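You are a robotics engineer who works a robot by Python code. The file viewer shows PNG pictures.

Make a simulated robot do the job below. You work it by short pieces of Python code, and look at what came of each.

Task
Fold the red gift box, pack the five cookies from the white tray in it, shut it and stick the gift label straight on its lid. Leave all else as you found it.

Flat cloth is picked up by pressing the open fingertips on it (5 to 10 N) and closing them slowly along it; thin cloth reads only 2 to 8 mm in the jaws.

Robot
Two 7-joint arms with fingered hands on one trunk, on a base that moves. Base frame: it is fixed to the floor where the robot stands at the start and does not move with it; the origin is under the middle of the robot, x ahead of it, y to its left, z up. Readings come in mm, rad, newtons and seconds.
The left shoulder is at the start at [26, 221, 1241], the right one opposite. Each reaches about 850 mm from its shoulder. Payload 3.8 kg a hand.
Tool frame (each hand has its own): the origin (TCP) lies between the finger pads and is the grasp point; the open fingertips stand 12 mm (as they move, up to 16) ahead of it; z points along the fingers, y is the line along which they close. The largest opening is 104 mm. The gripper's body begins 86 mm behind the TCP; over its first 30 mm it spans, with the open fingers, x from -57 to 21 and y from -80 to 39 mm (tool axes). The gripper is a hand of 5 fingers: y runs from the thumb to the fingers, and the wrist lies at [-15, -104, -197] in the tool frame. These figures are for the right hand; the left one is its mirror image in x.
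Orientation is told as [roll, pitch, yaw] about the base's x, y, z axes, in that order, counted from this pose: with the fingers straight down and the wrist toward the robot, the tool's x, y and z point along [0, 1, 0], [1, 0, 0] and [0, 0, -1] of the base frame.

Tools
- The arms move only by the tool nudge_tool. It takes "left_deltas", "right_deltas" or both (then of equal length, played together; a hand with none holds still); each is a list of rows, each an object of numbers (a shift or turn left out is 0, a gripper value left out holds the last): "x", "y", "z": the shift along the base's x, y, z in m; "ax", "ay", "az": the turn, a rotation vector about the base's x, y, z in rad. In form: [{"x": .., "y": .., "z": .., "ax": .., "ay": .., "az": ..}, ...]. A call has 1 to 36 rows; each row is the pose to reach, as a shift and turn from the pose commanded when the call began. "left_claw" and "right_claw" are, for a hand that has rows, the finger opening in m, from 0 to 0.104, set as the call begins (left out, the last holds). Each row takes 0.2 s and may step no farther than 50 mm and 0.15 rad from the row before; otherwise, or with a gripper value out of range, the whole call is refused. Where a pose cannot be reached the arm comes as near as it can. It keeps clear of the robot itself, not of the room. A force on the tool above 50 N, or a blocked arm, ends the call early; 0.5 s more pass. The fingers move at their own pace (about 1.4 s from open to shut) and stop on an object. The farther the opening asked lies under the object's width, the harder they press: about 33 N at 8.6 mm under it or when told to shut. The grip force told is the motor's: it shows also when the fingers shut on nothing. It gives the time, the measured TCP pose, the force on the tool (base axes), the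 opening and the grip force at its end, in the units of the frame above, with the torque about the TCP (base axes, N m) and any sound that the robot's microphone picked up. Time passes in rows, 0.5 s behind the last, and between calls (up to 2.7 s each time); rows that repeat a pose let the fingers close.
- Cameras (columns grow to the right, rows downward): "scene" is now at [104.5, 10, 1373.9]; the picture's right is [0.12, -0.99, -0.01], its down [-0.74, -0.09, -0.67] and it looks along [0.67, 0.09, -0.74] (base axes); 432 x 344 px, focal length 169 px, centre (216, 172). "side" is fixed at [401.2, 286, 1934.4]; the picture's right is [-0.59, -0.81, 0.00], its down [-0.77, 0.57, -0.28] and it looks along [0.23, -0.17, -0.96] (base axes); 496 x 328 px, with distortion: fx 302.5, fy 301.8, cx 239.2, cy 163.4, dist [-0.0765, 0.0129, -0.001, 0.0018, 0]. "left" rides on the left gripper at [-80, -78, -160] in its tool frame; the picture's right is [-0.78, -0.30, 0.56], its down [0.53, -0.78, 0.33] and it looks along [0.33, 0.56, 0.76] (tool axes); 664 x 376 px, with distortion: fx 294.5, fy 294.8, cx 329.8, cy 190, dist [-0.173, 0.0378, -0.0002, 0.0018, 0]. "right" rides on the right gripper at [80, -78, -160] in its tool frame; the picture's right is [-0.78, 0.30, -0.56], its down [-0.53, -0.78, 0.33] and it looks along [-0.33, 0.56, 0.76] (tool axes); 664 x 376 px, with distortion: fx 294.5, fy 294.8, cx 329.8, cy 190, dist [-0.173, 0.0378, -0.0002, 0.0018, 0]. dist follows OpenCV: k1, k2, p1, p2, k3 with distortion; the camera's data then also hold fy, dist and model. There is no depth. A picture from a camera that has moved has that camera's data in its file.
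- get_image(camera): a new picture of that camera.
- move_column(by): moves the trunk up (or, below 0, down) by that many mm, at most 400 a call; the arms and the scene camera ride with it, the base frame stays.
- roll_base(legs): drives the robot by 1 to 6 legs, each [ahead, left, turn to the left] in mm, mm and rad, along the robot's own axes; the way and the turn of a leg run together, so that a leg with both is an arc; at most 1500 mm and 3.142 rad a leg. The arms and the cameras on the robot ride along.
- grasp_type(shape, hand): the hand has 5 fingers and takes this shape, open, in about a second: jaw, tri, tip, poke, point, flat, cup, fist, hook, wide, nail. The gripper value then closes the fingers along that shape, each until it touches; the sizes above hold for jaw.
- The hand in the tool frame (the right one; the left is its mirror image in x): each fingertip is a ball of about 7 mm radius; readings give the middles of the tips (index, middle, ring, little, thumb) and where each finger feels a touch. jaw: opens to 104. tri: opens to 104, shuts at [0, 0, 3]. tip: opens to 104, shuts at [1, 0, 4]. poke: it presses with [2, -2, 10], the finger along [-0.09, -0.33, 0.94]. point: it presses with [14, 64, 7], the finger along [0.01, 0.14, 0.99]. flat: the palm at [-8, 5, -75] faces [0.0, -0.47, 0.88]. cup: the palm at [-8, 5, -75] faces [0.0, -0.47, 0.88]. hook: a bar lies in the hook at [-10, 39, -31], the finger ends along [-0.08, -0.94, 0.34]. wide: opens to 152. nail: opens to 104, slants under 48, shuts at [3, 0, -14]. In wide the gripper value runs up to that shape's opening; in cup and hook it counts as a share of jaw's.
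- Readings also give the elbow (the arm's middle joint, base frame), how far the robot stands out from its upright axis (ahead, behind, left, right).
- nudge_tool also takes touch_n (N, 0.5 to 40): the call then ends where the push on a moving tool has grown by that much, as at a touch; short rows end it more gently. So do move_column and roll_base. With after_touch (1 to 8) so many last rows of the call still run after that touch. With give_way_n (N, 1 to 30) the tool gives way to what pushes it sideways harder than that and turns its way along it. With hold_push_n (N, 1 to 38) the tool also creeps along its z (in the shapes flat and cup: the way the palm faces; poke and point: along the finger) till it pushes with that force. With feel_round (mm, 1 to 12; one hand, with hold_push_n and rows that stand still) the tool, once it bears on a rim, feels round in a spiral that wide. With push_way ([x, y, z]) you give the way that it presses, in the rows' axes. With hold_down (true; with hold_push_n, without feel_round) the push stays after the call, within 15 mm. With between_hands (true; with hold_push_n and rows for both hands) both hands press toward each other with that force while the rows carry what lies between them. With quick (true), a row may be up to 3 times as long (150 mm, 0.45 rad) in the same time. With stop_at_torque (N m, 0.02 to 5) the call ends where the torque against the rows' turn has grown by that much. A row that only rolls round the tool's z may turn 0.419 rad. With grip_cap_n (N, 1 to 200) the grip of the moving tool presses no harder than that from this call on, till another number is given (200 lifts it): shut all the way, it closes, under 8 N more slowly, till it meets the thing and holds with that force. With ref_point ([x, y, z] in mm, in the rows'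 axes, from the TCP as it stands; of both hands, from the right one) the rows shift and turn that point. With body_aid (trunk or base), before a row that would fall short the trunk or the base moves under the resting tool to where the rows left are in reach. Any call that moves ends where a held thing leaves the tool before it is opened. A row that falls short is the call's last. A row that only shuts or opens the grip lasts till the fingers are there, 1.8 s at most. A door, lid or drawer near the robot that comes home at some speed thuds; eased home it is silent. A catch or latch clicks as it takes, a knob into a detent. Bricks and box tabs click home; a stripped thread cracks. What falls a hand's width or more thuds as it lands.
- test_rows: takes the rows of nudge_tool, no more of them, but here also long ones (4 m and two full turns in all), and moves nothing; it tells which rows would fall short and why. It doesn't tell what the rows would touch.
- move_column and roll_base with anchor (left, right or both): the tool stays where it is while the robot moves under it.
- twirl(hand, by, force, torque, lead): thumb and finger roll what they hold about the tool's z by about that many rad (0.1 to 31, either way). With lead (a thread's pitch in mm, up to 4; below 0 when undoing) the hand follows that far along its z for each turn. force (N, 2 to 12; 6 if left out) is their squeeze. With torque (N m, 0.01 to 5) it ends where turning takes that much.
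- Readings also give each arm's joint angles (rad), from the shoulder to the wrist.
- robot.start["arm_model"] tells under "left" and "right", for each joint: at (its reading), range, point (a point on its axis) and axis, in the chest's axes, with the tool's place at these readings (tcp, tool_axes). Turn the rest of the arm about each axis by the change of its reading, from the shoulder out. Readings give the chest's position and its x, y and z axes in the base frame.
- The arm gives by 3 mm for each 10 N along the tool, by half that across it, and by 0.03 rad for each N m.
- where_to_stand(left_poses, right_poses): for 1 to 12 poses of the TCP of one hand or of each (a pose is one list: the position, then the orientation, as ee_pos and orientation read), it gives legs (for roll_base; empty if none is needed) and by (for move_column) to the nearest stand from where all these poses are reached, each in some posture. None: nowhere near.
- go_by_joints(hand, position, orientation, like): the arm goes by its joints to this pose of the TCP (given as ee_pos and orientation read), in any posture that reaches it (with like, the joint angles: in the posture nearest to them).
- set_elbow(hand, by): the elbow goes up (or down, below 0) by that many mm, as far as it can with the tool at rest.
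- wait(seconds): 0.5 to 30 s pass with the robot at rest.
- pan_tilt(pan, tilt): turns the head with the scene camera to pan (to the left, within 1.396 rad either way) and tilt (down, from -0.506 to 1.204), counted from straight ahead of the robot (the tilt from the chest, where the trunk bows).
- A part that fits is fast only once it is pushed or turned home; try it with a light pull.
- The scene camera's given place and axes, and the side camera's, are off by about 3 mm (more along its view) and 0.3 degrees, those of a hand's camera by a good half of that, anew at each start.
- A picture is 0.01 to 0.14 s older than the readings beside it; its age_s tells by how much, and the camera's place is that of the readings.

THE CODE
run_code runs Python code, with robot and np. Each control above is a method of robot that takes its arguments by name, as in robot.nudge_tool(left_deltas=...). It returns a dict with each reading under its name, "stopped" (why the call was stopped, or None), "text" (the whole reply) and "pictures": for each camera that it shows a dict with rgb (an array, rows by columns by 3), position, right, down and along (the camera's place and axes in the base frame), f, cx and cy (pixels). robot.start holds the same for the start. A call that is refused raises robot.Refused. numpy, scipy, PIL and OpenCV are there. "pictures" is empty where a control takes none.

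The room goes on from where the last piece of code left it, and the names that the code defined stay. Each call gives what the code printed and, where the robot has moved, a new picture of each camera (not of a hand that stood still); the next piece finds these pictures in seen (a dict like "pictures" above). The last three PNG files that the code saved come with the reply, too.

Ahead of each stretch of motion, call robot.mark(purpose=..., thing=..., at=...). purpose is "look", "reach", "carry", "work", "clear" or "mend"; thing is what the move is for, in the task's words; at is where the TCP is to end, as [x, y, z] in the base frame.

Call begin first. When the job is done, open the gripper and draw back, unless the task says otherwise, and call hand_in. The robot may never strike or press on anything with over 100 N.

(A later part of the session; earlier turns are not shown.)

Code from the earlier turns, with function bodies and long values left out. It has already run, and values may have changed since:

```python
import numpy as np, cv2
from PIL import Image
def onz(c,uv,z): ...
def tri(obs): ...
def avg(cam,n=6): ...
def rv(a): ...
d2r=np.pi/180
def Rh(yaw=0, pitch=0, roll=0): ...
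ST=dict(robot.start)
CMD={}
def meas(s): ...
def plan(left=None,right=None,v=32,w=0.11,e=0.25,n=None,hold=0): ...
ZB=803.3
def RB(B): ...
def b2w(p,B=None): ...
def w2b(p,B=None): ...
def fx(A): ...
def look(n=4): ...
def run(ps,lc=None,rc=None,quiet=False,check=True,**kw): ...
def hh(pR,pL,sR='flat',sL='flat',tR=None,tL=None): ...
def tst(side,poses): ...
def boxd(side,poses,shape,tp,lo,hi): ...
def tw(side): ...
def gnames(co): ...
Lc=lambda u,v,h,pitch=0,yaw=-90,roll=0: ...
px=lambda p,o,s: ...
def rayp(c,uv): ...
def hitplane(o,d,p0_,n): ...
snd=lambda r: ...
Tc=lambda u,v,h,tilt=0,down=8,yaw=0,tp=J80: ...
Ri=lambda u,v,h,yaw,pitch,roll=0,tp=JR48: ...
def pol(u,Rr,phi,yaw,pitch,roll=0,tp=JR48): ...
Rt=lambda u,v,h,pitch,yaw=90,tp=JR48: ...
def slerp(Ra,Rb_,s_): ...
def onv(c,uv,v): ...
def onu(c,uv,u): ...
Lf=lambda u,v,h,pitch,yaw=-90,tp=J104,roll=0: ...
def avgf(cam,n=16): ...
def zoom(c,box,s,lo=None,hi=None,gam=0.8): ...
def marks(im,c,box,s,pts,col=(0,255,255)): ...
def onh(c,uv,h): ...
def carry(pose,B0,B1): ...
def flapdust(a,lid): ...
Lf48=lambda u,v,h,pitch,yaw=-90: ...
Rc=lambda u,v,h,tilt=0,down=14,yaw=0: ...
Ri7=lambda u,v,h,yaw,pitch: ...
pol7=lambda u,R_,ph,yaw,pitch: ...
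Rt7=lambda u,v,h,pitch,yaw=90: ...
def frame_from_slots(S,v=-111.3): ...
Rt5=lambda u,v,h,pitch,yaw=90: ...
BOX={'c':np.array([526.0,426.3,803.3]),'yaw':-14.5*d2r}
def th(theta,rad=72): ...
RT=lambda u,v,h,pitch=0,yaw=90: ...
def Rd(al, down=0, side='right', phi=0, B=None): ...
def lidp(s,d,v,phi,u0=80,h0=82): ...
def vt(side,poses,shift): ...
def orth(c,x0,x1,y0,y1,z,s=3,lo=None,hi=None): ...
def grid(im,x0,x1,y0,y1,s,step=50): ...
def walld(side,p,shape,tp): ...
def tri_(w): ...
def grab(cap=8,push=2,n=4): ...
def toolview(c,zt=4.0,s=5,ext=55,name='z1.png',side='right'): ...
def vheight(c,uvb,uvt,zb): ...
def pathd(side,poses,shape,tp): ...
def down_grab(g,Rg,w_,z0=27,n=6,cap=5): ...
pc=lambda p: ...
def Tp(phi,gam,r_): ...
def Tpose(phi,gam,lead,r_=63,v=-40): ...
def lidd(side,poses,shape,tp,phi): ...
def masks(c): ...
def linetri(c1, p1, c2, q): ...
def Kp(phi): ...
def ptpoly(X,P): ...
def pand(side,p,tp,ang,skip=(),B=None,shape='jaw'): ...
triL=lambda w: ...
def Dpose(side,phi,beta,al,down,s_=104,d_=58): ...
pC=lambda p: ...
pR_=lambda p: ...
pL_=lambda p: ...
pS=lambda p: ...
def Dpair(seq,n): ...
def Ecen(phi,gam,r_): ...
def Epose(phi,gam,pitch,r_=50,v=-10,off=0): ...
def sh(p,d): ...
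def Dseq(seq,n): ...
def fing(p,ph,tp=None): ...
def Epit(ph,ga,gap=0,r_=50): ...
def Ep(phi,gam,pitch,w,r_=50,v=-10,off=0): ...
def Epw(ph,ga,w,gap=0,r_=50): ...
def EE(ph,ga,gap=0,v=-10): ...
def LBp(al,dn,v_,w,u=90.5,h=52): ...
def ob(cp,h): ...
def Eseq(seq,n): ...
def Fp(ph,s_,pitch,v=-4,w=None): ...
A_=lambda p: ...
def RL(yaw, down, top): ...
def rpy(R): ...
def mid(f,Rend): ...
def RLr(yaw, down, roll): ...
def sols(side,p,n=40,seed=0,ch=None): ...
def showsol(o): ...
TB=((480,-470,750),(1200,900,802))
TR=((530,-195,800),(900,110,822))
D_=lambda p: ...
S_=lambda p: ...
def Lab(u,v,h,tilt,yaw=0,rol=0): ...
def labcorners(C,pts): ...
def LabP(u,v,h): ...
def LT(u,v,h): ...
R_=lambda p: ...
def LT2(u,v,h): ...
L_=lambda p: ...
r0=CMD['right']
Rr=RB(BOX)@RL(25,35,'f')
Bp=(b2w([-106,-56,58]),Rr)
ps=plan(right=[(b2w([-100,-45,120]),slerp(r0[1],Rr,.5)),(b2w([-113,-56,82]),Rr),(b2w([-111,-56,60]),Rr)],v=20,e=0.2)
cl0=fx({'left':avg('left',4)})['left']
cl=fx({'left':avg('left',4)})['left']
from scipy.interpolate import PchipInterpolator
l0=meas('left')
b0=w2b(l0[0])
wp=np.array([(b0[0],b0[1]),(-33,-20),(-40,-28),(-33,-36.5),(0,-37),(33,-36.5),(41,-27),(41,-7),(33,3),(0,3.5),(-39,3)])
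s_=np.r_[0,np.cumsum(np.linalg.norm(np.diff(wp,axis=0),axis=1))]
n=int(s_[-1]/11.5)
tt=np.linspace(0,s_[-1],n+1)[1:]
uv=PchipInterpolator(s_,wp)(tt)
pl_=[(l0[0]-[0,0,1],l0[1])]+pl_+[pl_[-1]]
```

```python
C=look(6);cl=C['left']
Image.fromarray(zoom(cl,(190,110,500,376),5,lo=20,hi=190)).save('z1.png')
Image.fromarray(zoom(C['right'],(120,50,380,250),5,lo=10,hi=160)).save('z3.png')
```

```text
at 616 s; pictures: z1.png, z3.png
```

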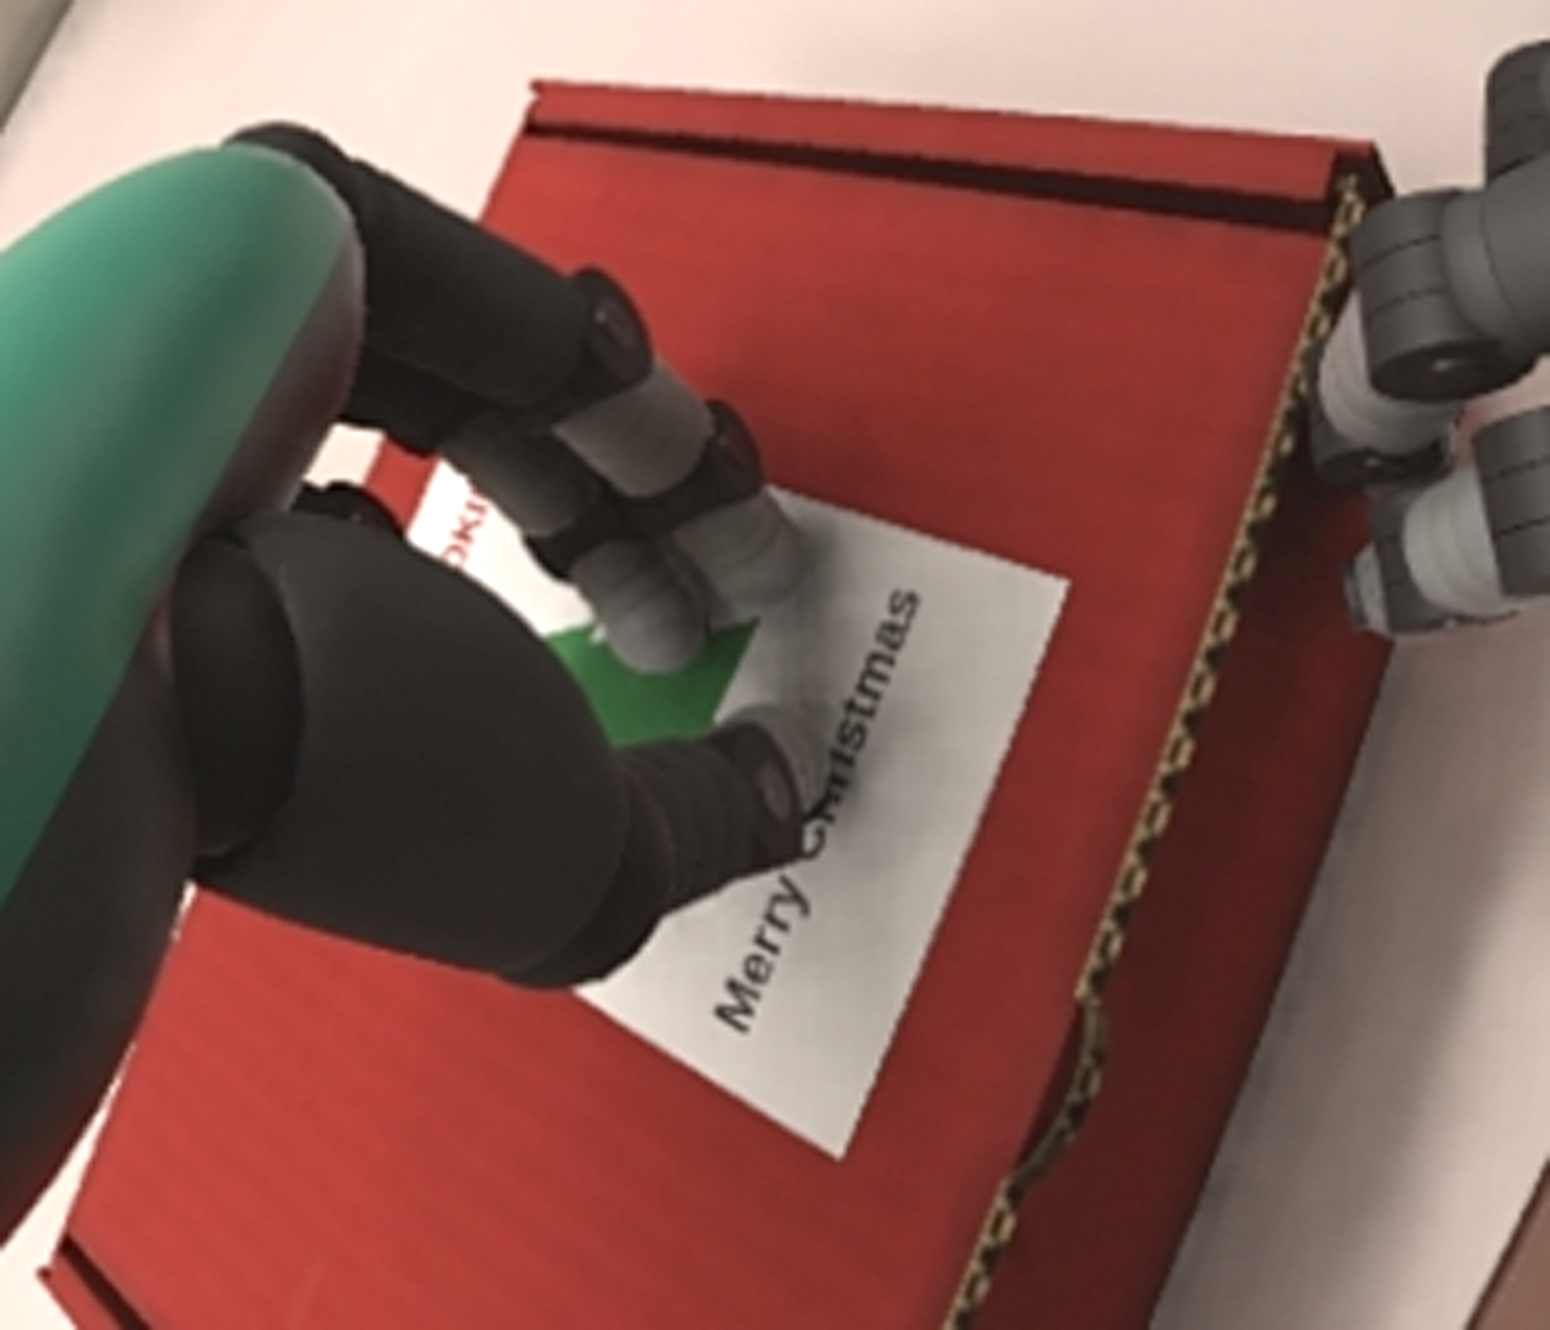

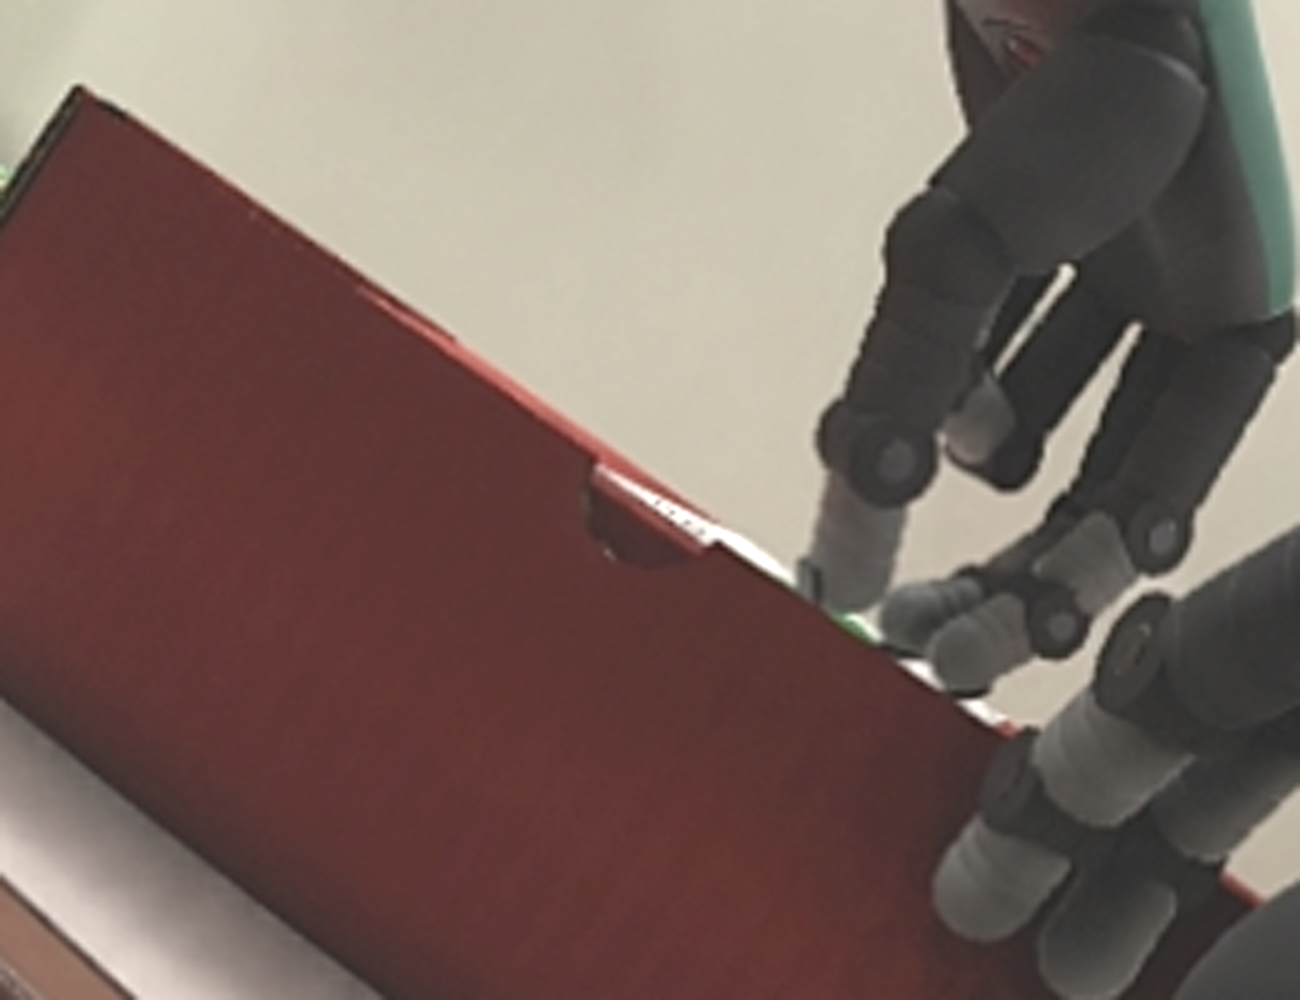

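```python
l0=meas('left');CMD['left']=l0;r0=CMD['right']
pl_=[(l0[0]+np.array(d,float),l0[1]) for d in[(0,0,6),(2,2,18),(12,12,34),(28,28,48),(42,42,56),(50,50,60)]]
pr=[(r0[0]+np.array(d,float),r0[1]) for d in[(-3,-1,0),(-8,-4,1),(-14,-12,5),(-19,-24,11),(-22,-36,16),(-23,-43,19)]]
robot.mark(purpose='clear',thing='red gift box',at=pl_[-1][0].tolist())
r=run({'left':pl_,'right':pr},lc=30,rc=25)
C=look(8)
Image.fromarray(zoom(C['left'],(280,60,664,376),4,lo=20,hi=200)).save('z1.png')
Image.fromarray(zoom(C['right'],(70,50,370,300),5,lo=10,hi=170)).save('z3.png')
Image.fromarray(np.concatenate([zoom(avgf('scene',12),(168,170,268,245),10,lo=20,hi=220),zoom(avgf('side',12),(155,158,250,233),10,lo=20,hi=220)],1)).save('z2.png')
```

```text
t 618.8 stopped: None
  left pos [638.2 316.2 948.1] rpy [-0.005, -0.025, -0.623] F [-0.2, -0.1, 0.5] M [0.0, 0.01, 0.0] w 30.0 g 0.1 cmd-meas [ 2.5 -2.7  7.1]
  right pos [500.4 161.3 880.8] rpy [-0.001, -0.963, 0.465] F [0.0, -0.1, 0.1] M [-0.03, 0.01, 0.0] w 24.2 g 0.0 cmd-meas [ 0.63  0.29 -0.5 ]
   | left joints allow a turn about the tool's z of: [3.491, -2.269]
   | right joints allow a turn about the tool's z of: [0.698, -1.396]
   | stops so far: 1, the hardest at 52 N
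at 619 s; pictures: scene, right, left, side, z1.png, z3.png, z2.png
```

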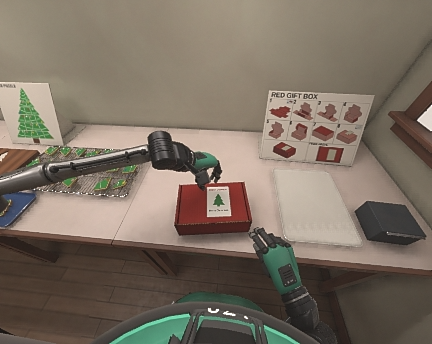

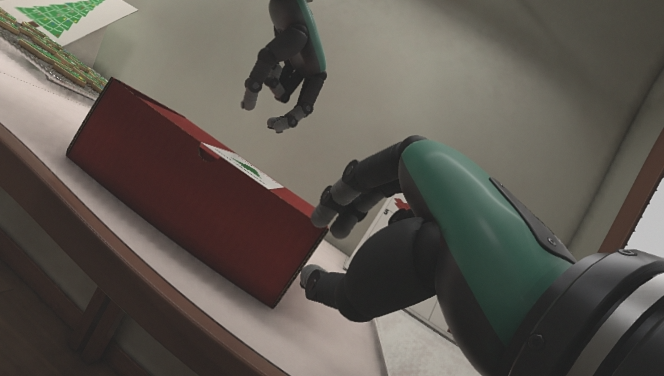

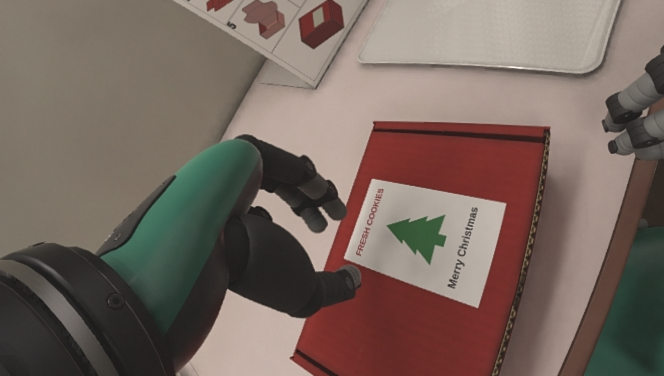

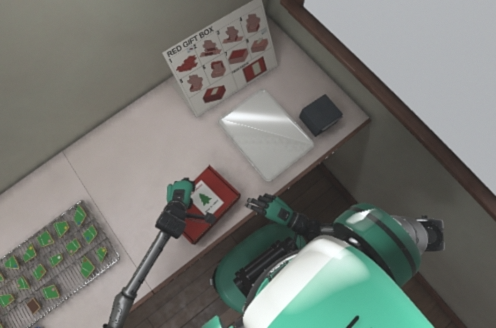

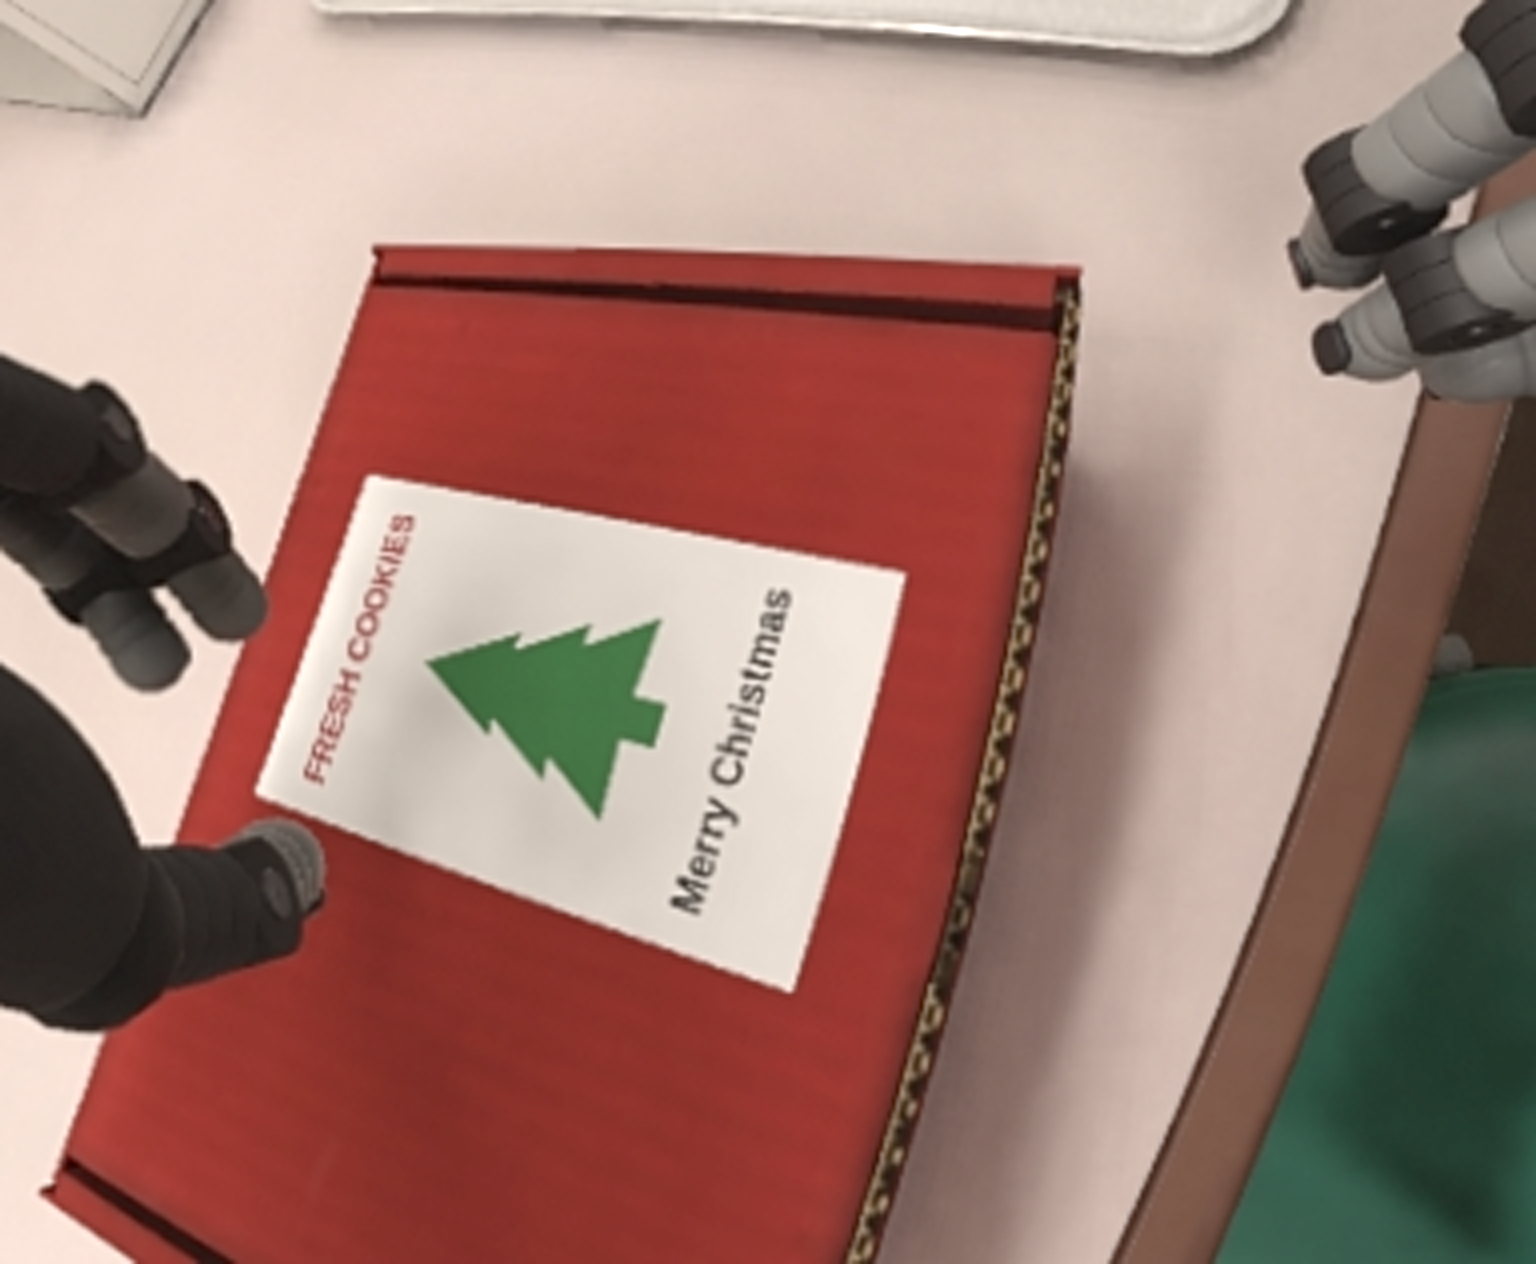

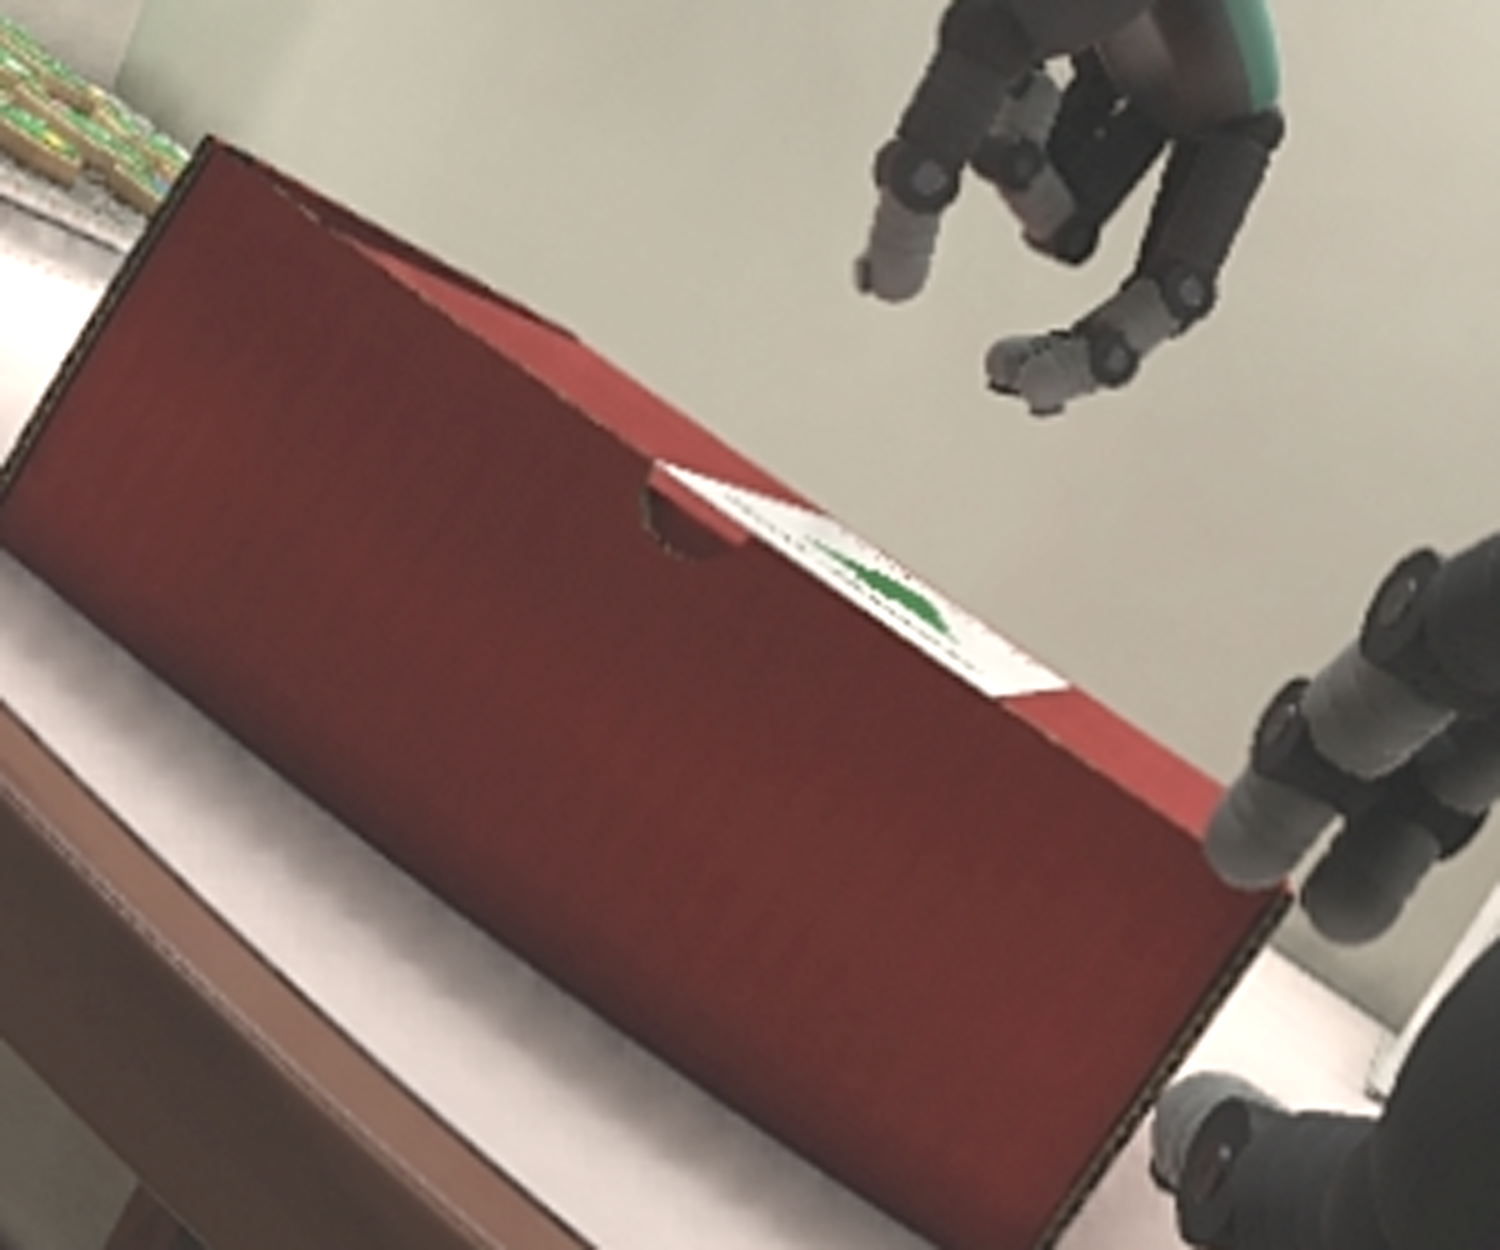

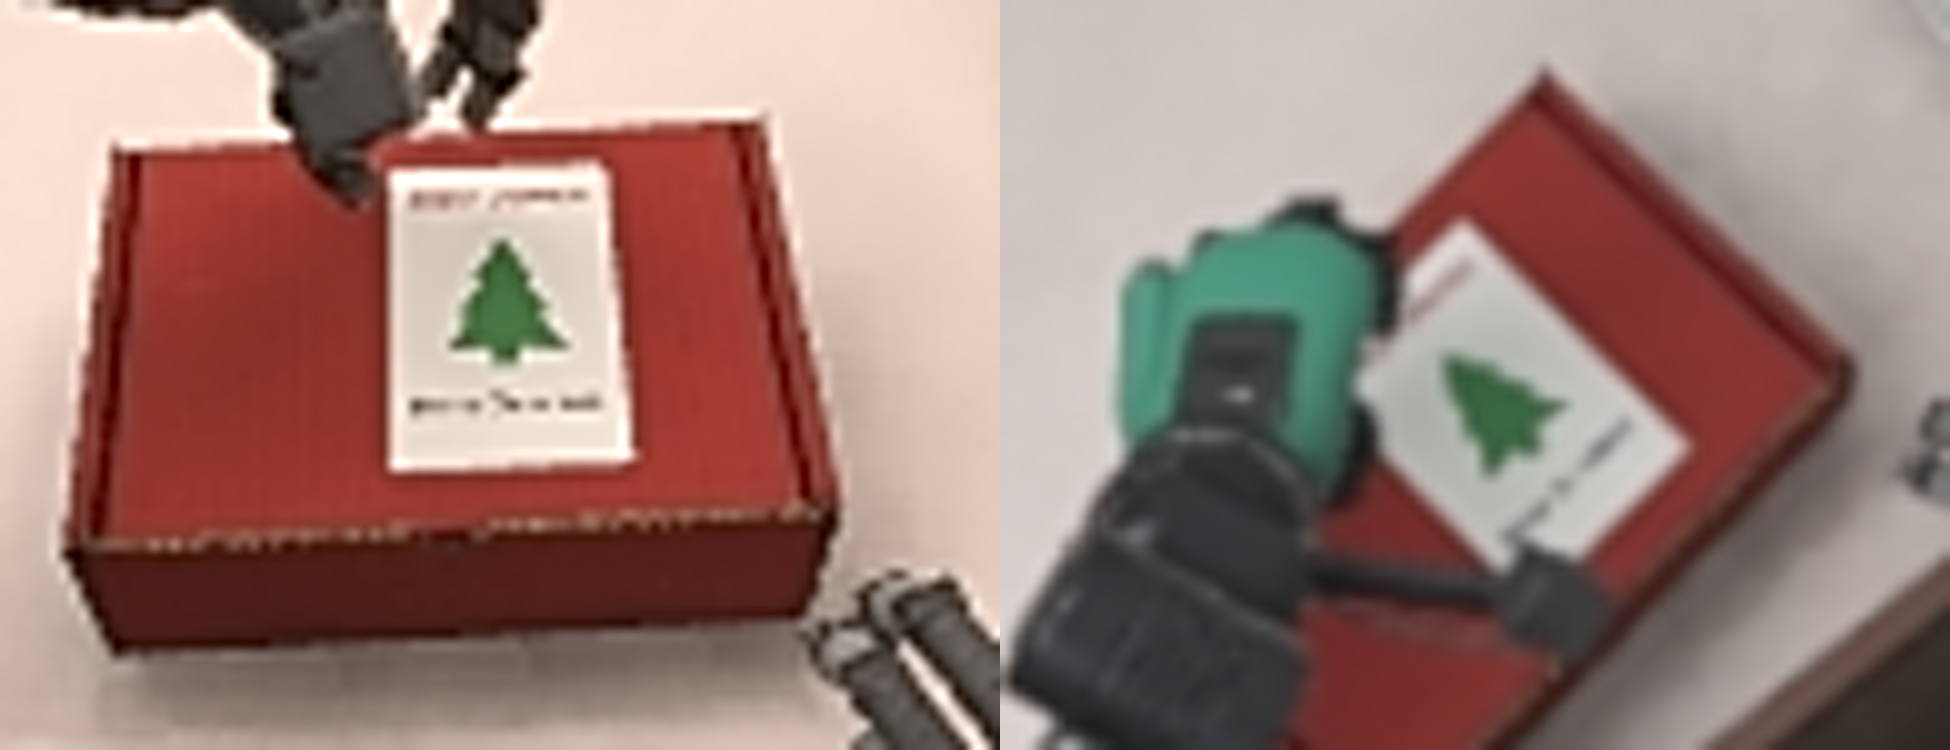

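```python
cl=C['left'];cr=C['right'];L_=lambda p:(cl,px(p,(280,60),4));R_=lambda p:(cr,px(p,(70,50),5))
W_=lambda p,h:onz(*L_(p),ZB+h)[0]
lb={'FR':W_((369,474),82.5),'FL':W_((254,796),82.5),'NR':W_((907,573),79),'NL':W_((794,994),79)}
ld={'BR':W_((372,284),83),'BL':W_((68,1155),83),'FR':W_((1052,334),78.5)}
a_=lambda a,b:np.degrees(np.arctan2(b[1]-a[1],b[0]-a[0]))
print('lid: side',a_(ld['FR'],ld['BR']),'back',a_(ld['BR'],ld['BL'])-90)
print('label: sides',a_(lb['NR'],lb['FR']),a_(lb['NL'],lb['FL']),'ends',a_(lb['FR'],lb['FL'])-90,a_(lb['NR'],lb['NL'])-90)
y_=a_(ld['BR'],ld['BL'])-90;cen=(ld['BL']+ld['FR'])/2;print('lid centre',cen,'label centre in lid',rv([0,0,-y_*d2r])@(np.mean(list(lb.values()),0)-cen))
for nm,v in {'NL':[L_((794,994)),R_((655,459))],'NR':[L_((907,573)),R_((995,698))],'FR':[L_((369,474)),R_((1073,685))],'FL':[L_((254,796)),R_((828,513))]}.items():
    X,e=tri(v);print(nm,round(X[2]-ZB,1),np.round(e,1).tolist())
s0=robot.start['pictures']['side']['rgb'];s1=avg('side',8)['rgb']
up_=lambda a:cv2.resize(np.clip(a,0,255).astype(np.uint8),None,fx=2,fy=2,interpolation=cv2.INTER_CUBIC)
d=np.abs(s0.astype(float)-s1.astype(float)).max(2)*3
Image.fromarray(np.concatenate([np.concatenate([up_(s0),up_(s1)],1),np.concatenate([up_(np.dstack([d]*3)),up_(s0*.5+s1*.5)],1)],0)).save('z1.png')
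```

```text
lid: side 10.24836519545835 back 10.671709028711163
label: sides 9.393115115362201 9.61040426143269 ends 9.485943020478643 9.70420008649856
lid centre [613.89 300.27 884.05] label centre in lid [  1.46 -19.9    0.  ]
NL 80.8 [[0.2, 1.9], [1.2, 0.7]]
NR 80.4 [[0.0, 0.7], [0.5, 0.2]]
FR 84.1 [[-0.0, 0.8], [0.6, 0.2]]
FL 84.9 [[-0.0, 1.9], [1.2, 0.6]]
at 619 s; pictures: z1.png
```

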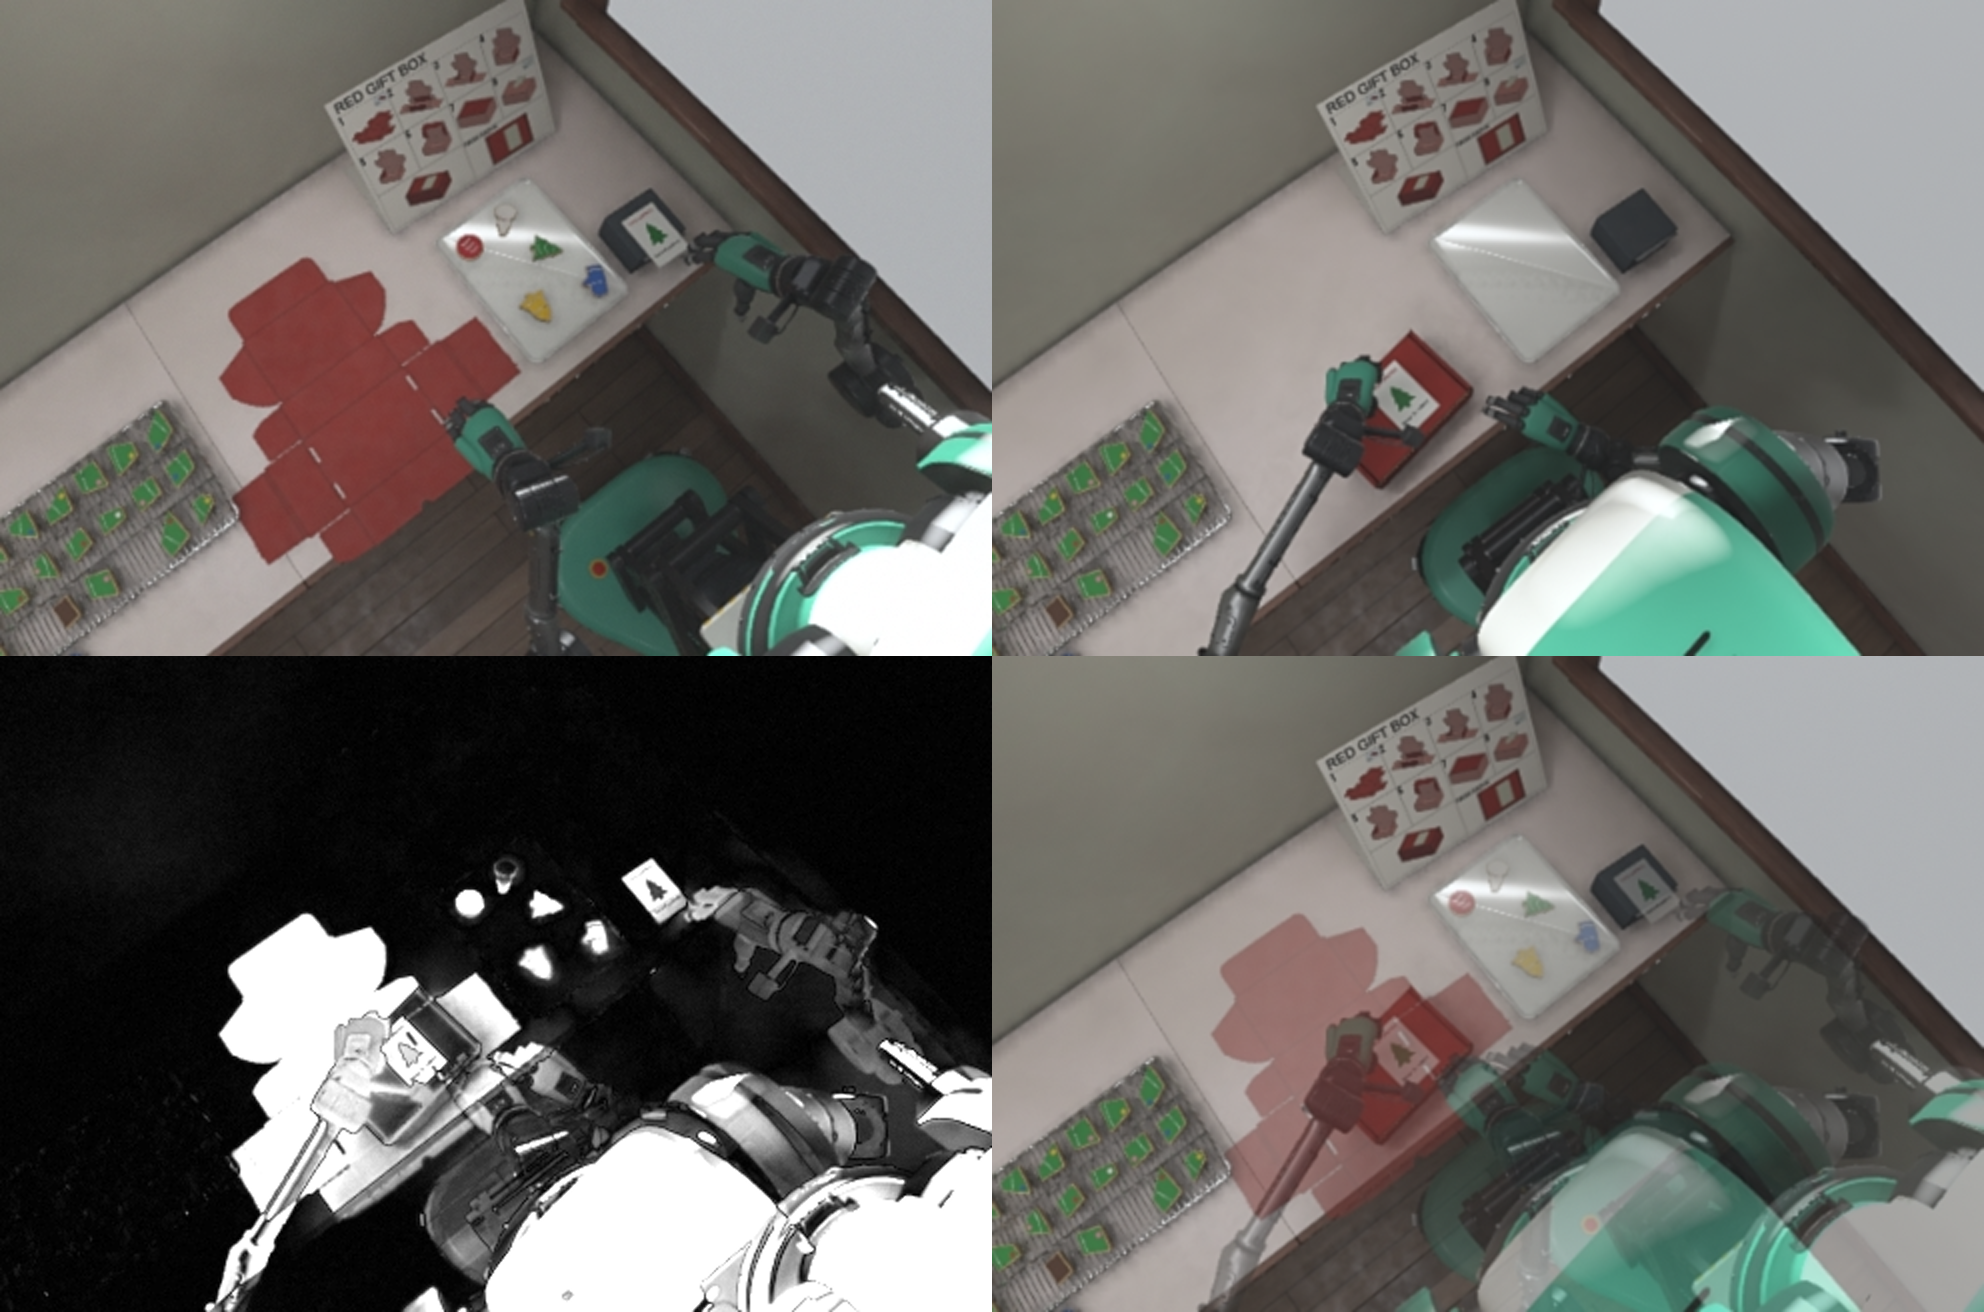

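```python
l0=CMD['left'];r0=CMD['right']
LE=(np.array([585,480,1020.]),Rh(-15,10));RE_=(np.array([500,20,935.]),RL(15,32,'f'))
ps=plan(left=[(l0[0]+[-10,60,35],slerp(l0[1],LE[1],.4)),LE],right=[(r0[0]+[-3,-60,28],slerp(r0[1],RE_[1],.45)),RE_],v=30,e=0.3)
BX2=((520,165,800),(715,435,892))
print(len(ps['left']),tst('left',ps['left']),tst('right',ps['right']),boxd('left',ps['left'],'jaw',triL(80),*BX2),[boxd('right',ps['right'][1:],'jaw',tri_(80),*b) for b in(TB,TR)],[boxd('right',[q],'jaw',tri_(w_),*BX2) for q,w_ in zip(ps['right'],[30,45,60,75,80,80,80,80,80,80])])
```

```text
8 ('8', 'joint 4 at its end (1 ', '8.0', '0.017') ok 59 [43, 56] [6, 20, 44, 70, 94, 117, 134, 145]
at 619 s; pictures: scene, side
```

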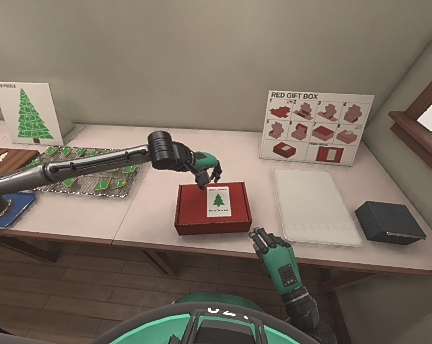

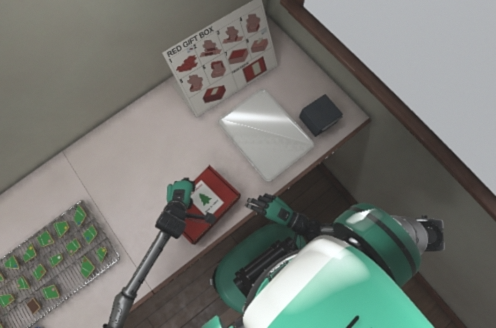

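```python
LE=(np.array([615,490,1015.]),Rh(-18,8))
ps=plan(left=[(l0[0]+[-5,60,35],slerp(l0[1],LE[1],.4)),LE],right=[(r0[0]+[-5,-60,28],slerp(r0[1],RE_[1],.45)),RE_],v=30,e=0.3)
robot.mark(purpose='clear',thing='red gift box',at=LE[0].tolist())
r=run(ps,lc=85,rc=75,grip_cap_n=200)
Image.fromarray(np.concatenate([zoom(avgf('scene',12),(168,170,268,245),9,lo=20,hi=220),zoom(avgf('side',12),(150,160,250,235),9,lo=20,hi=220)],1)).save('z2.png')
```

```text
t 620.9 stopped: None
  left pos [ 613.5  491.5 1009.2] rpy [-0.006, -0.127, -0.313] F [-0.1, -0.4, 1.2] M [-0.01, -0.01, 0.01] w 87.9 g 0.0 cmd-meas [ 1.5 -1.5  5.8]
  right pos [499.4  18.1 934.4] rpy [-0.002, -1.014, 0.271] F [0.3, 0.3, -0.3] M [0.0, 0.02, -0.01] w 76.4 g 0.0 cmd-meas [0.6 1.9 0.6]
   | left joints allow a turn about the tool's z of: [3.665, -2.094]
   | right joints allow a turn about the tool's z of: [1.222, -1.92]
   | stops so far: 1, the hardest at 52 N
at 621 s; pictures: scene, right, left, side, z2.png
```

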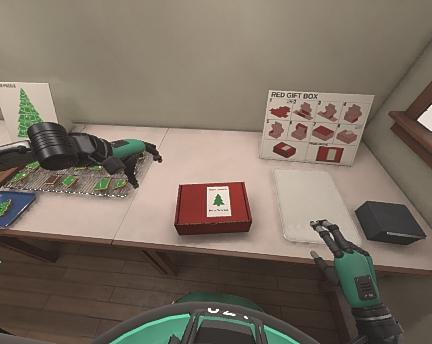

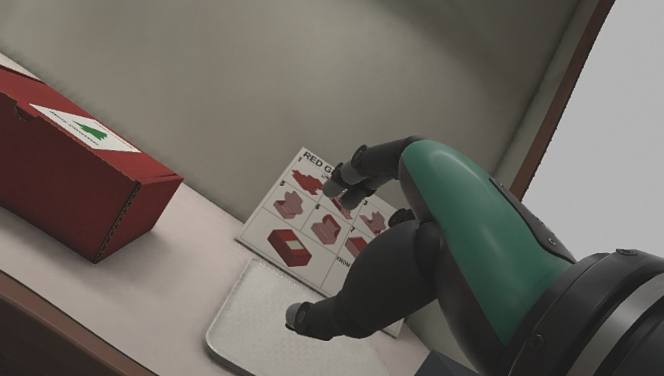

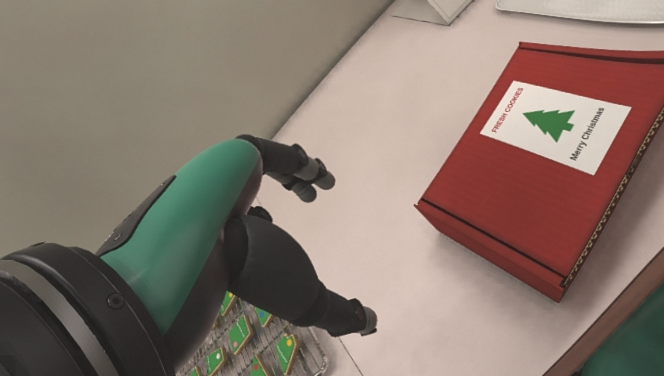

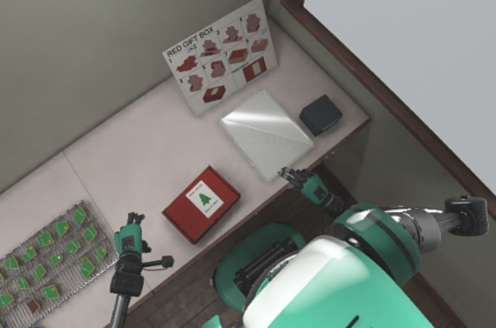

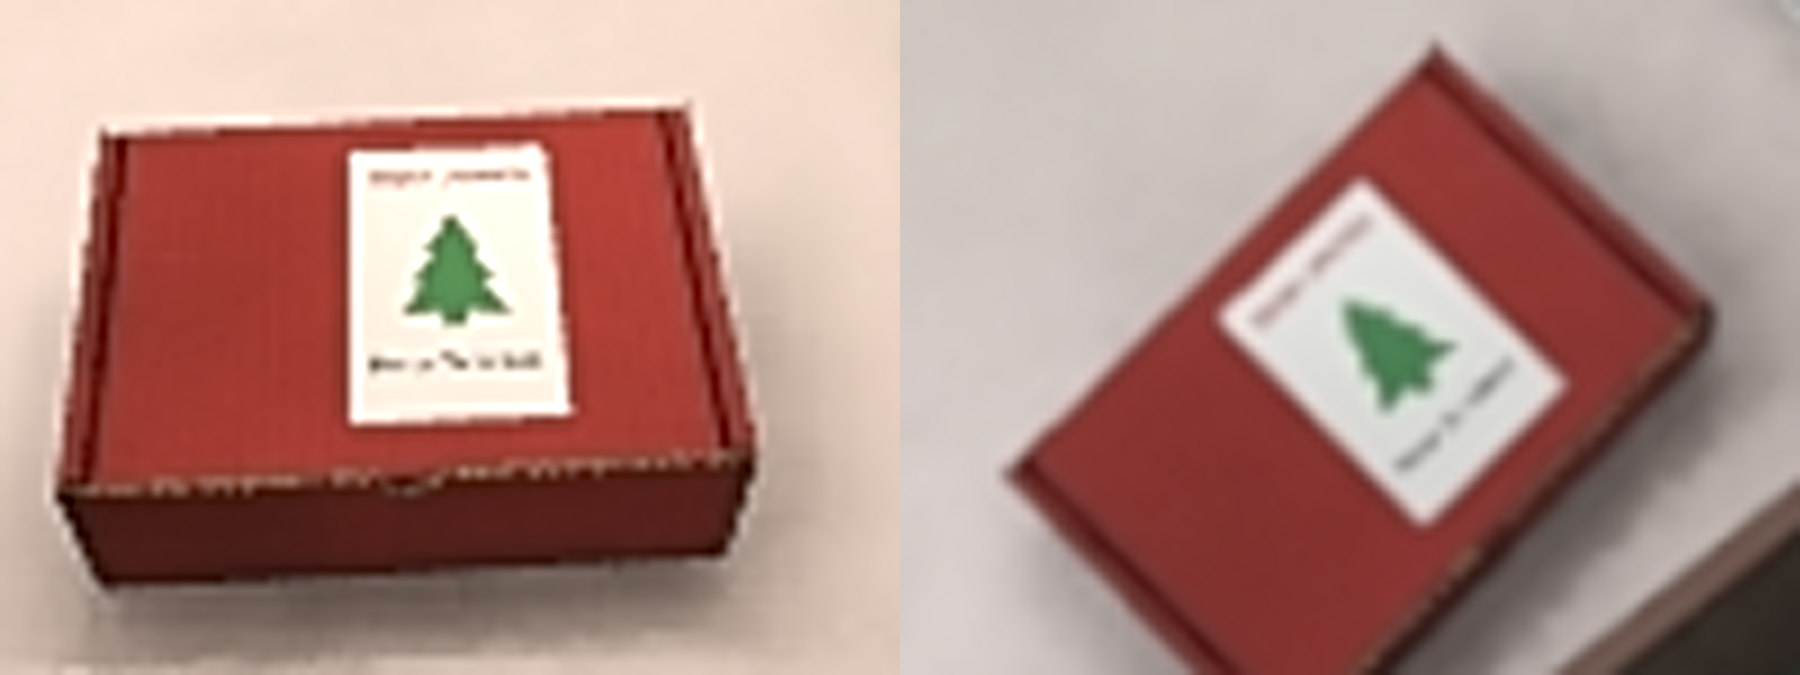

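Request:
hand_in()

```text
Handed in.
```

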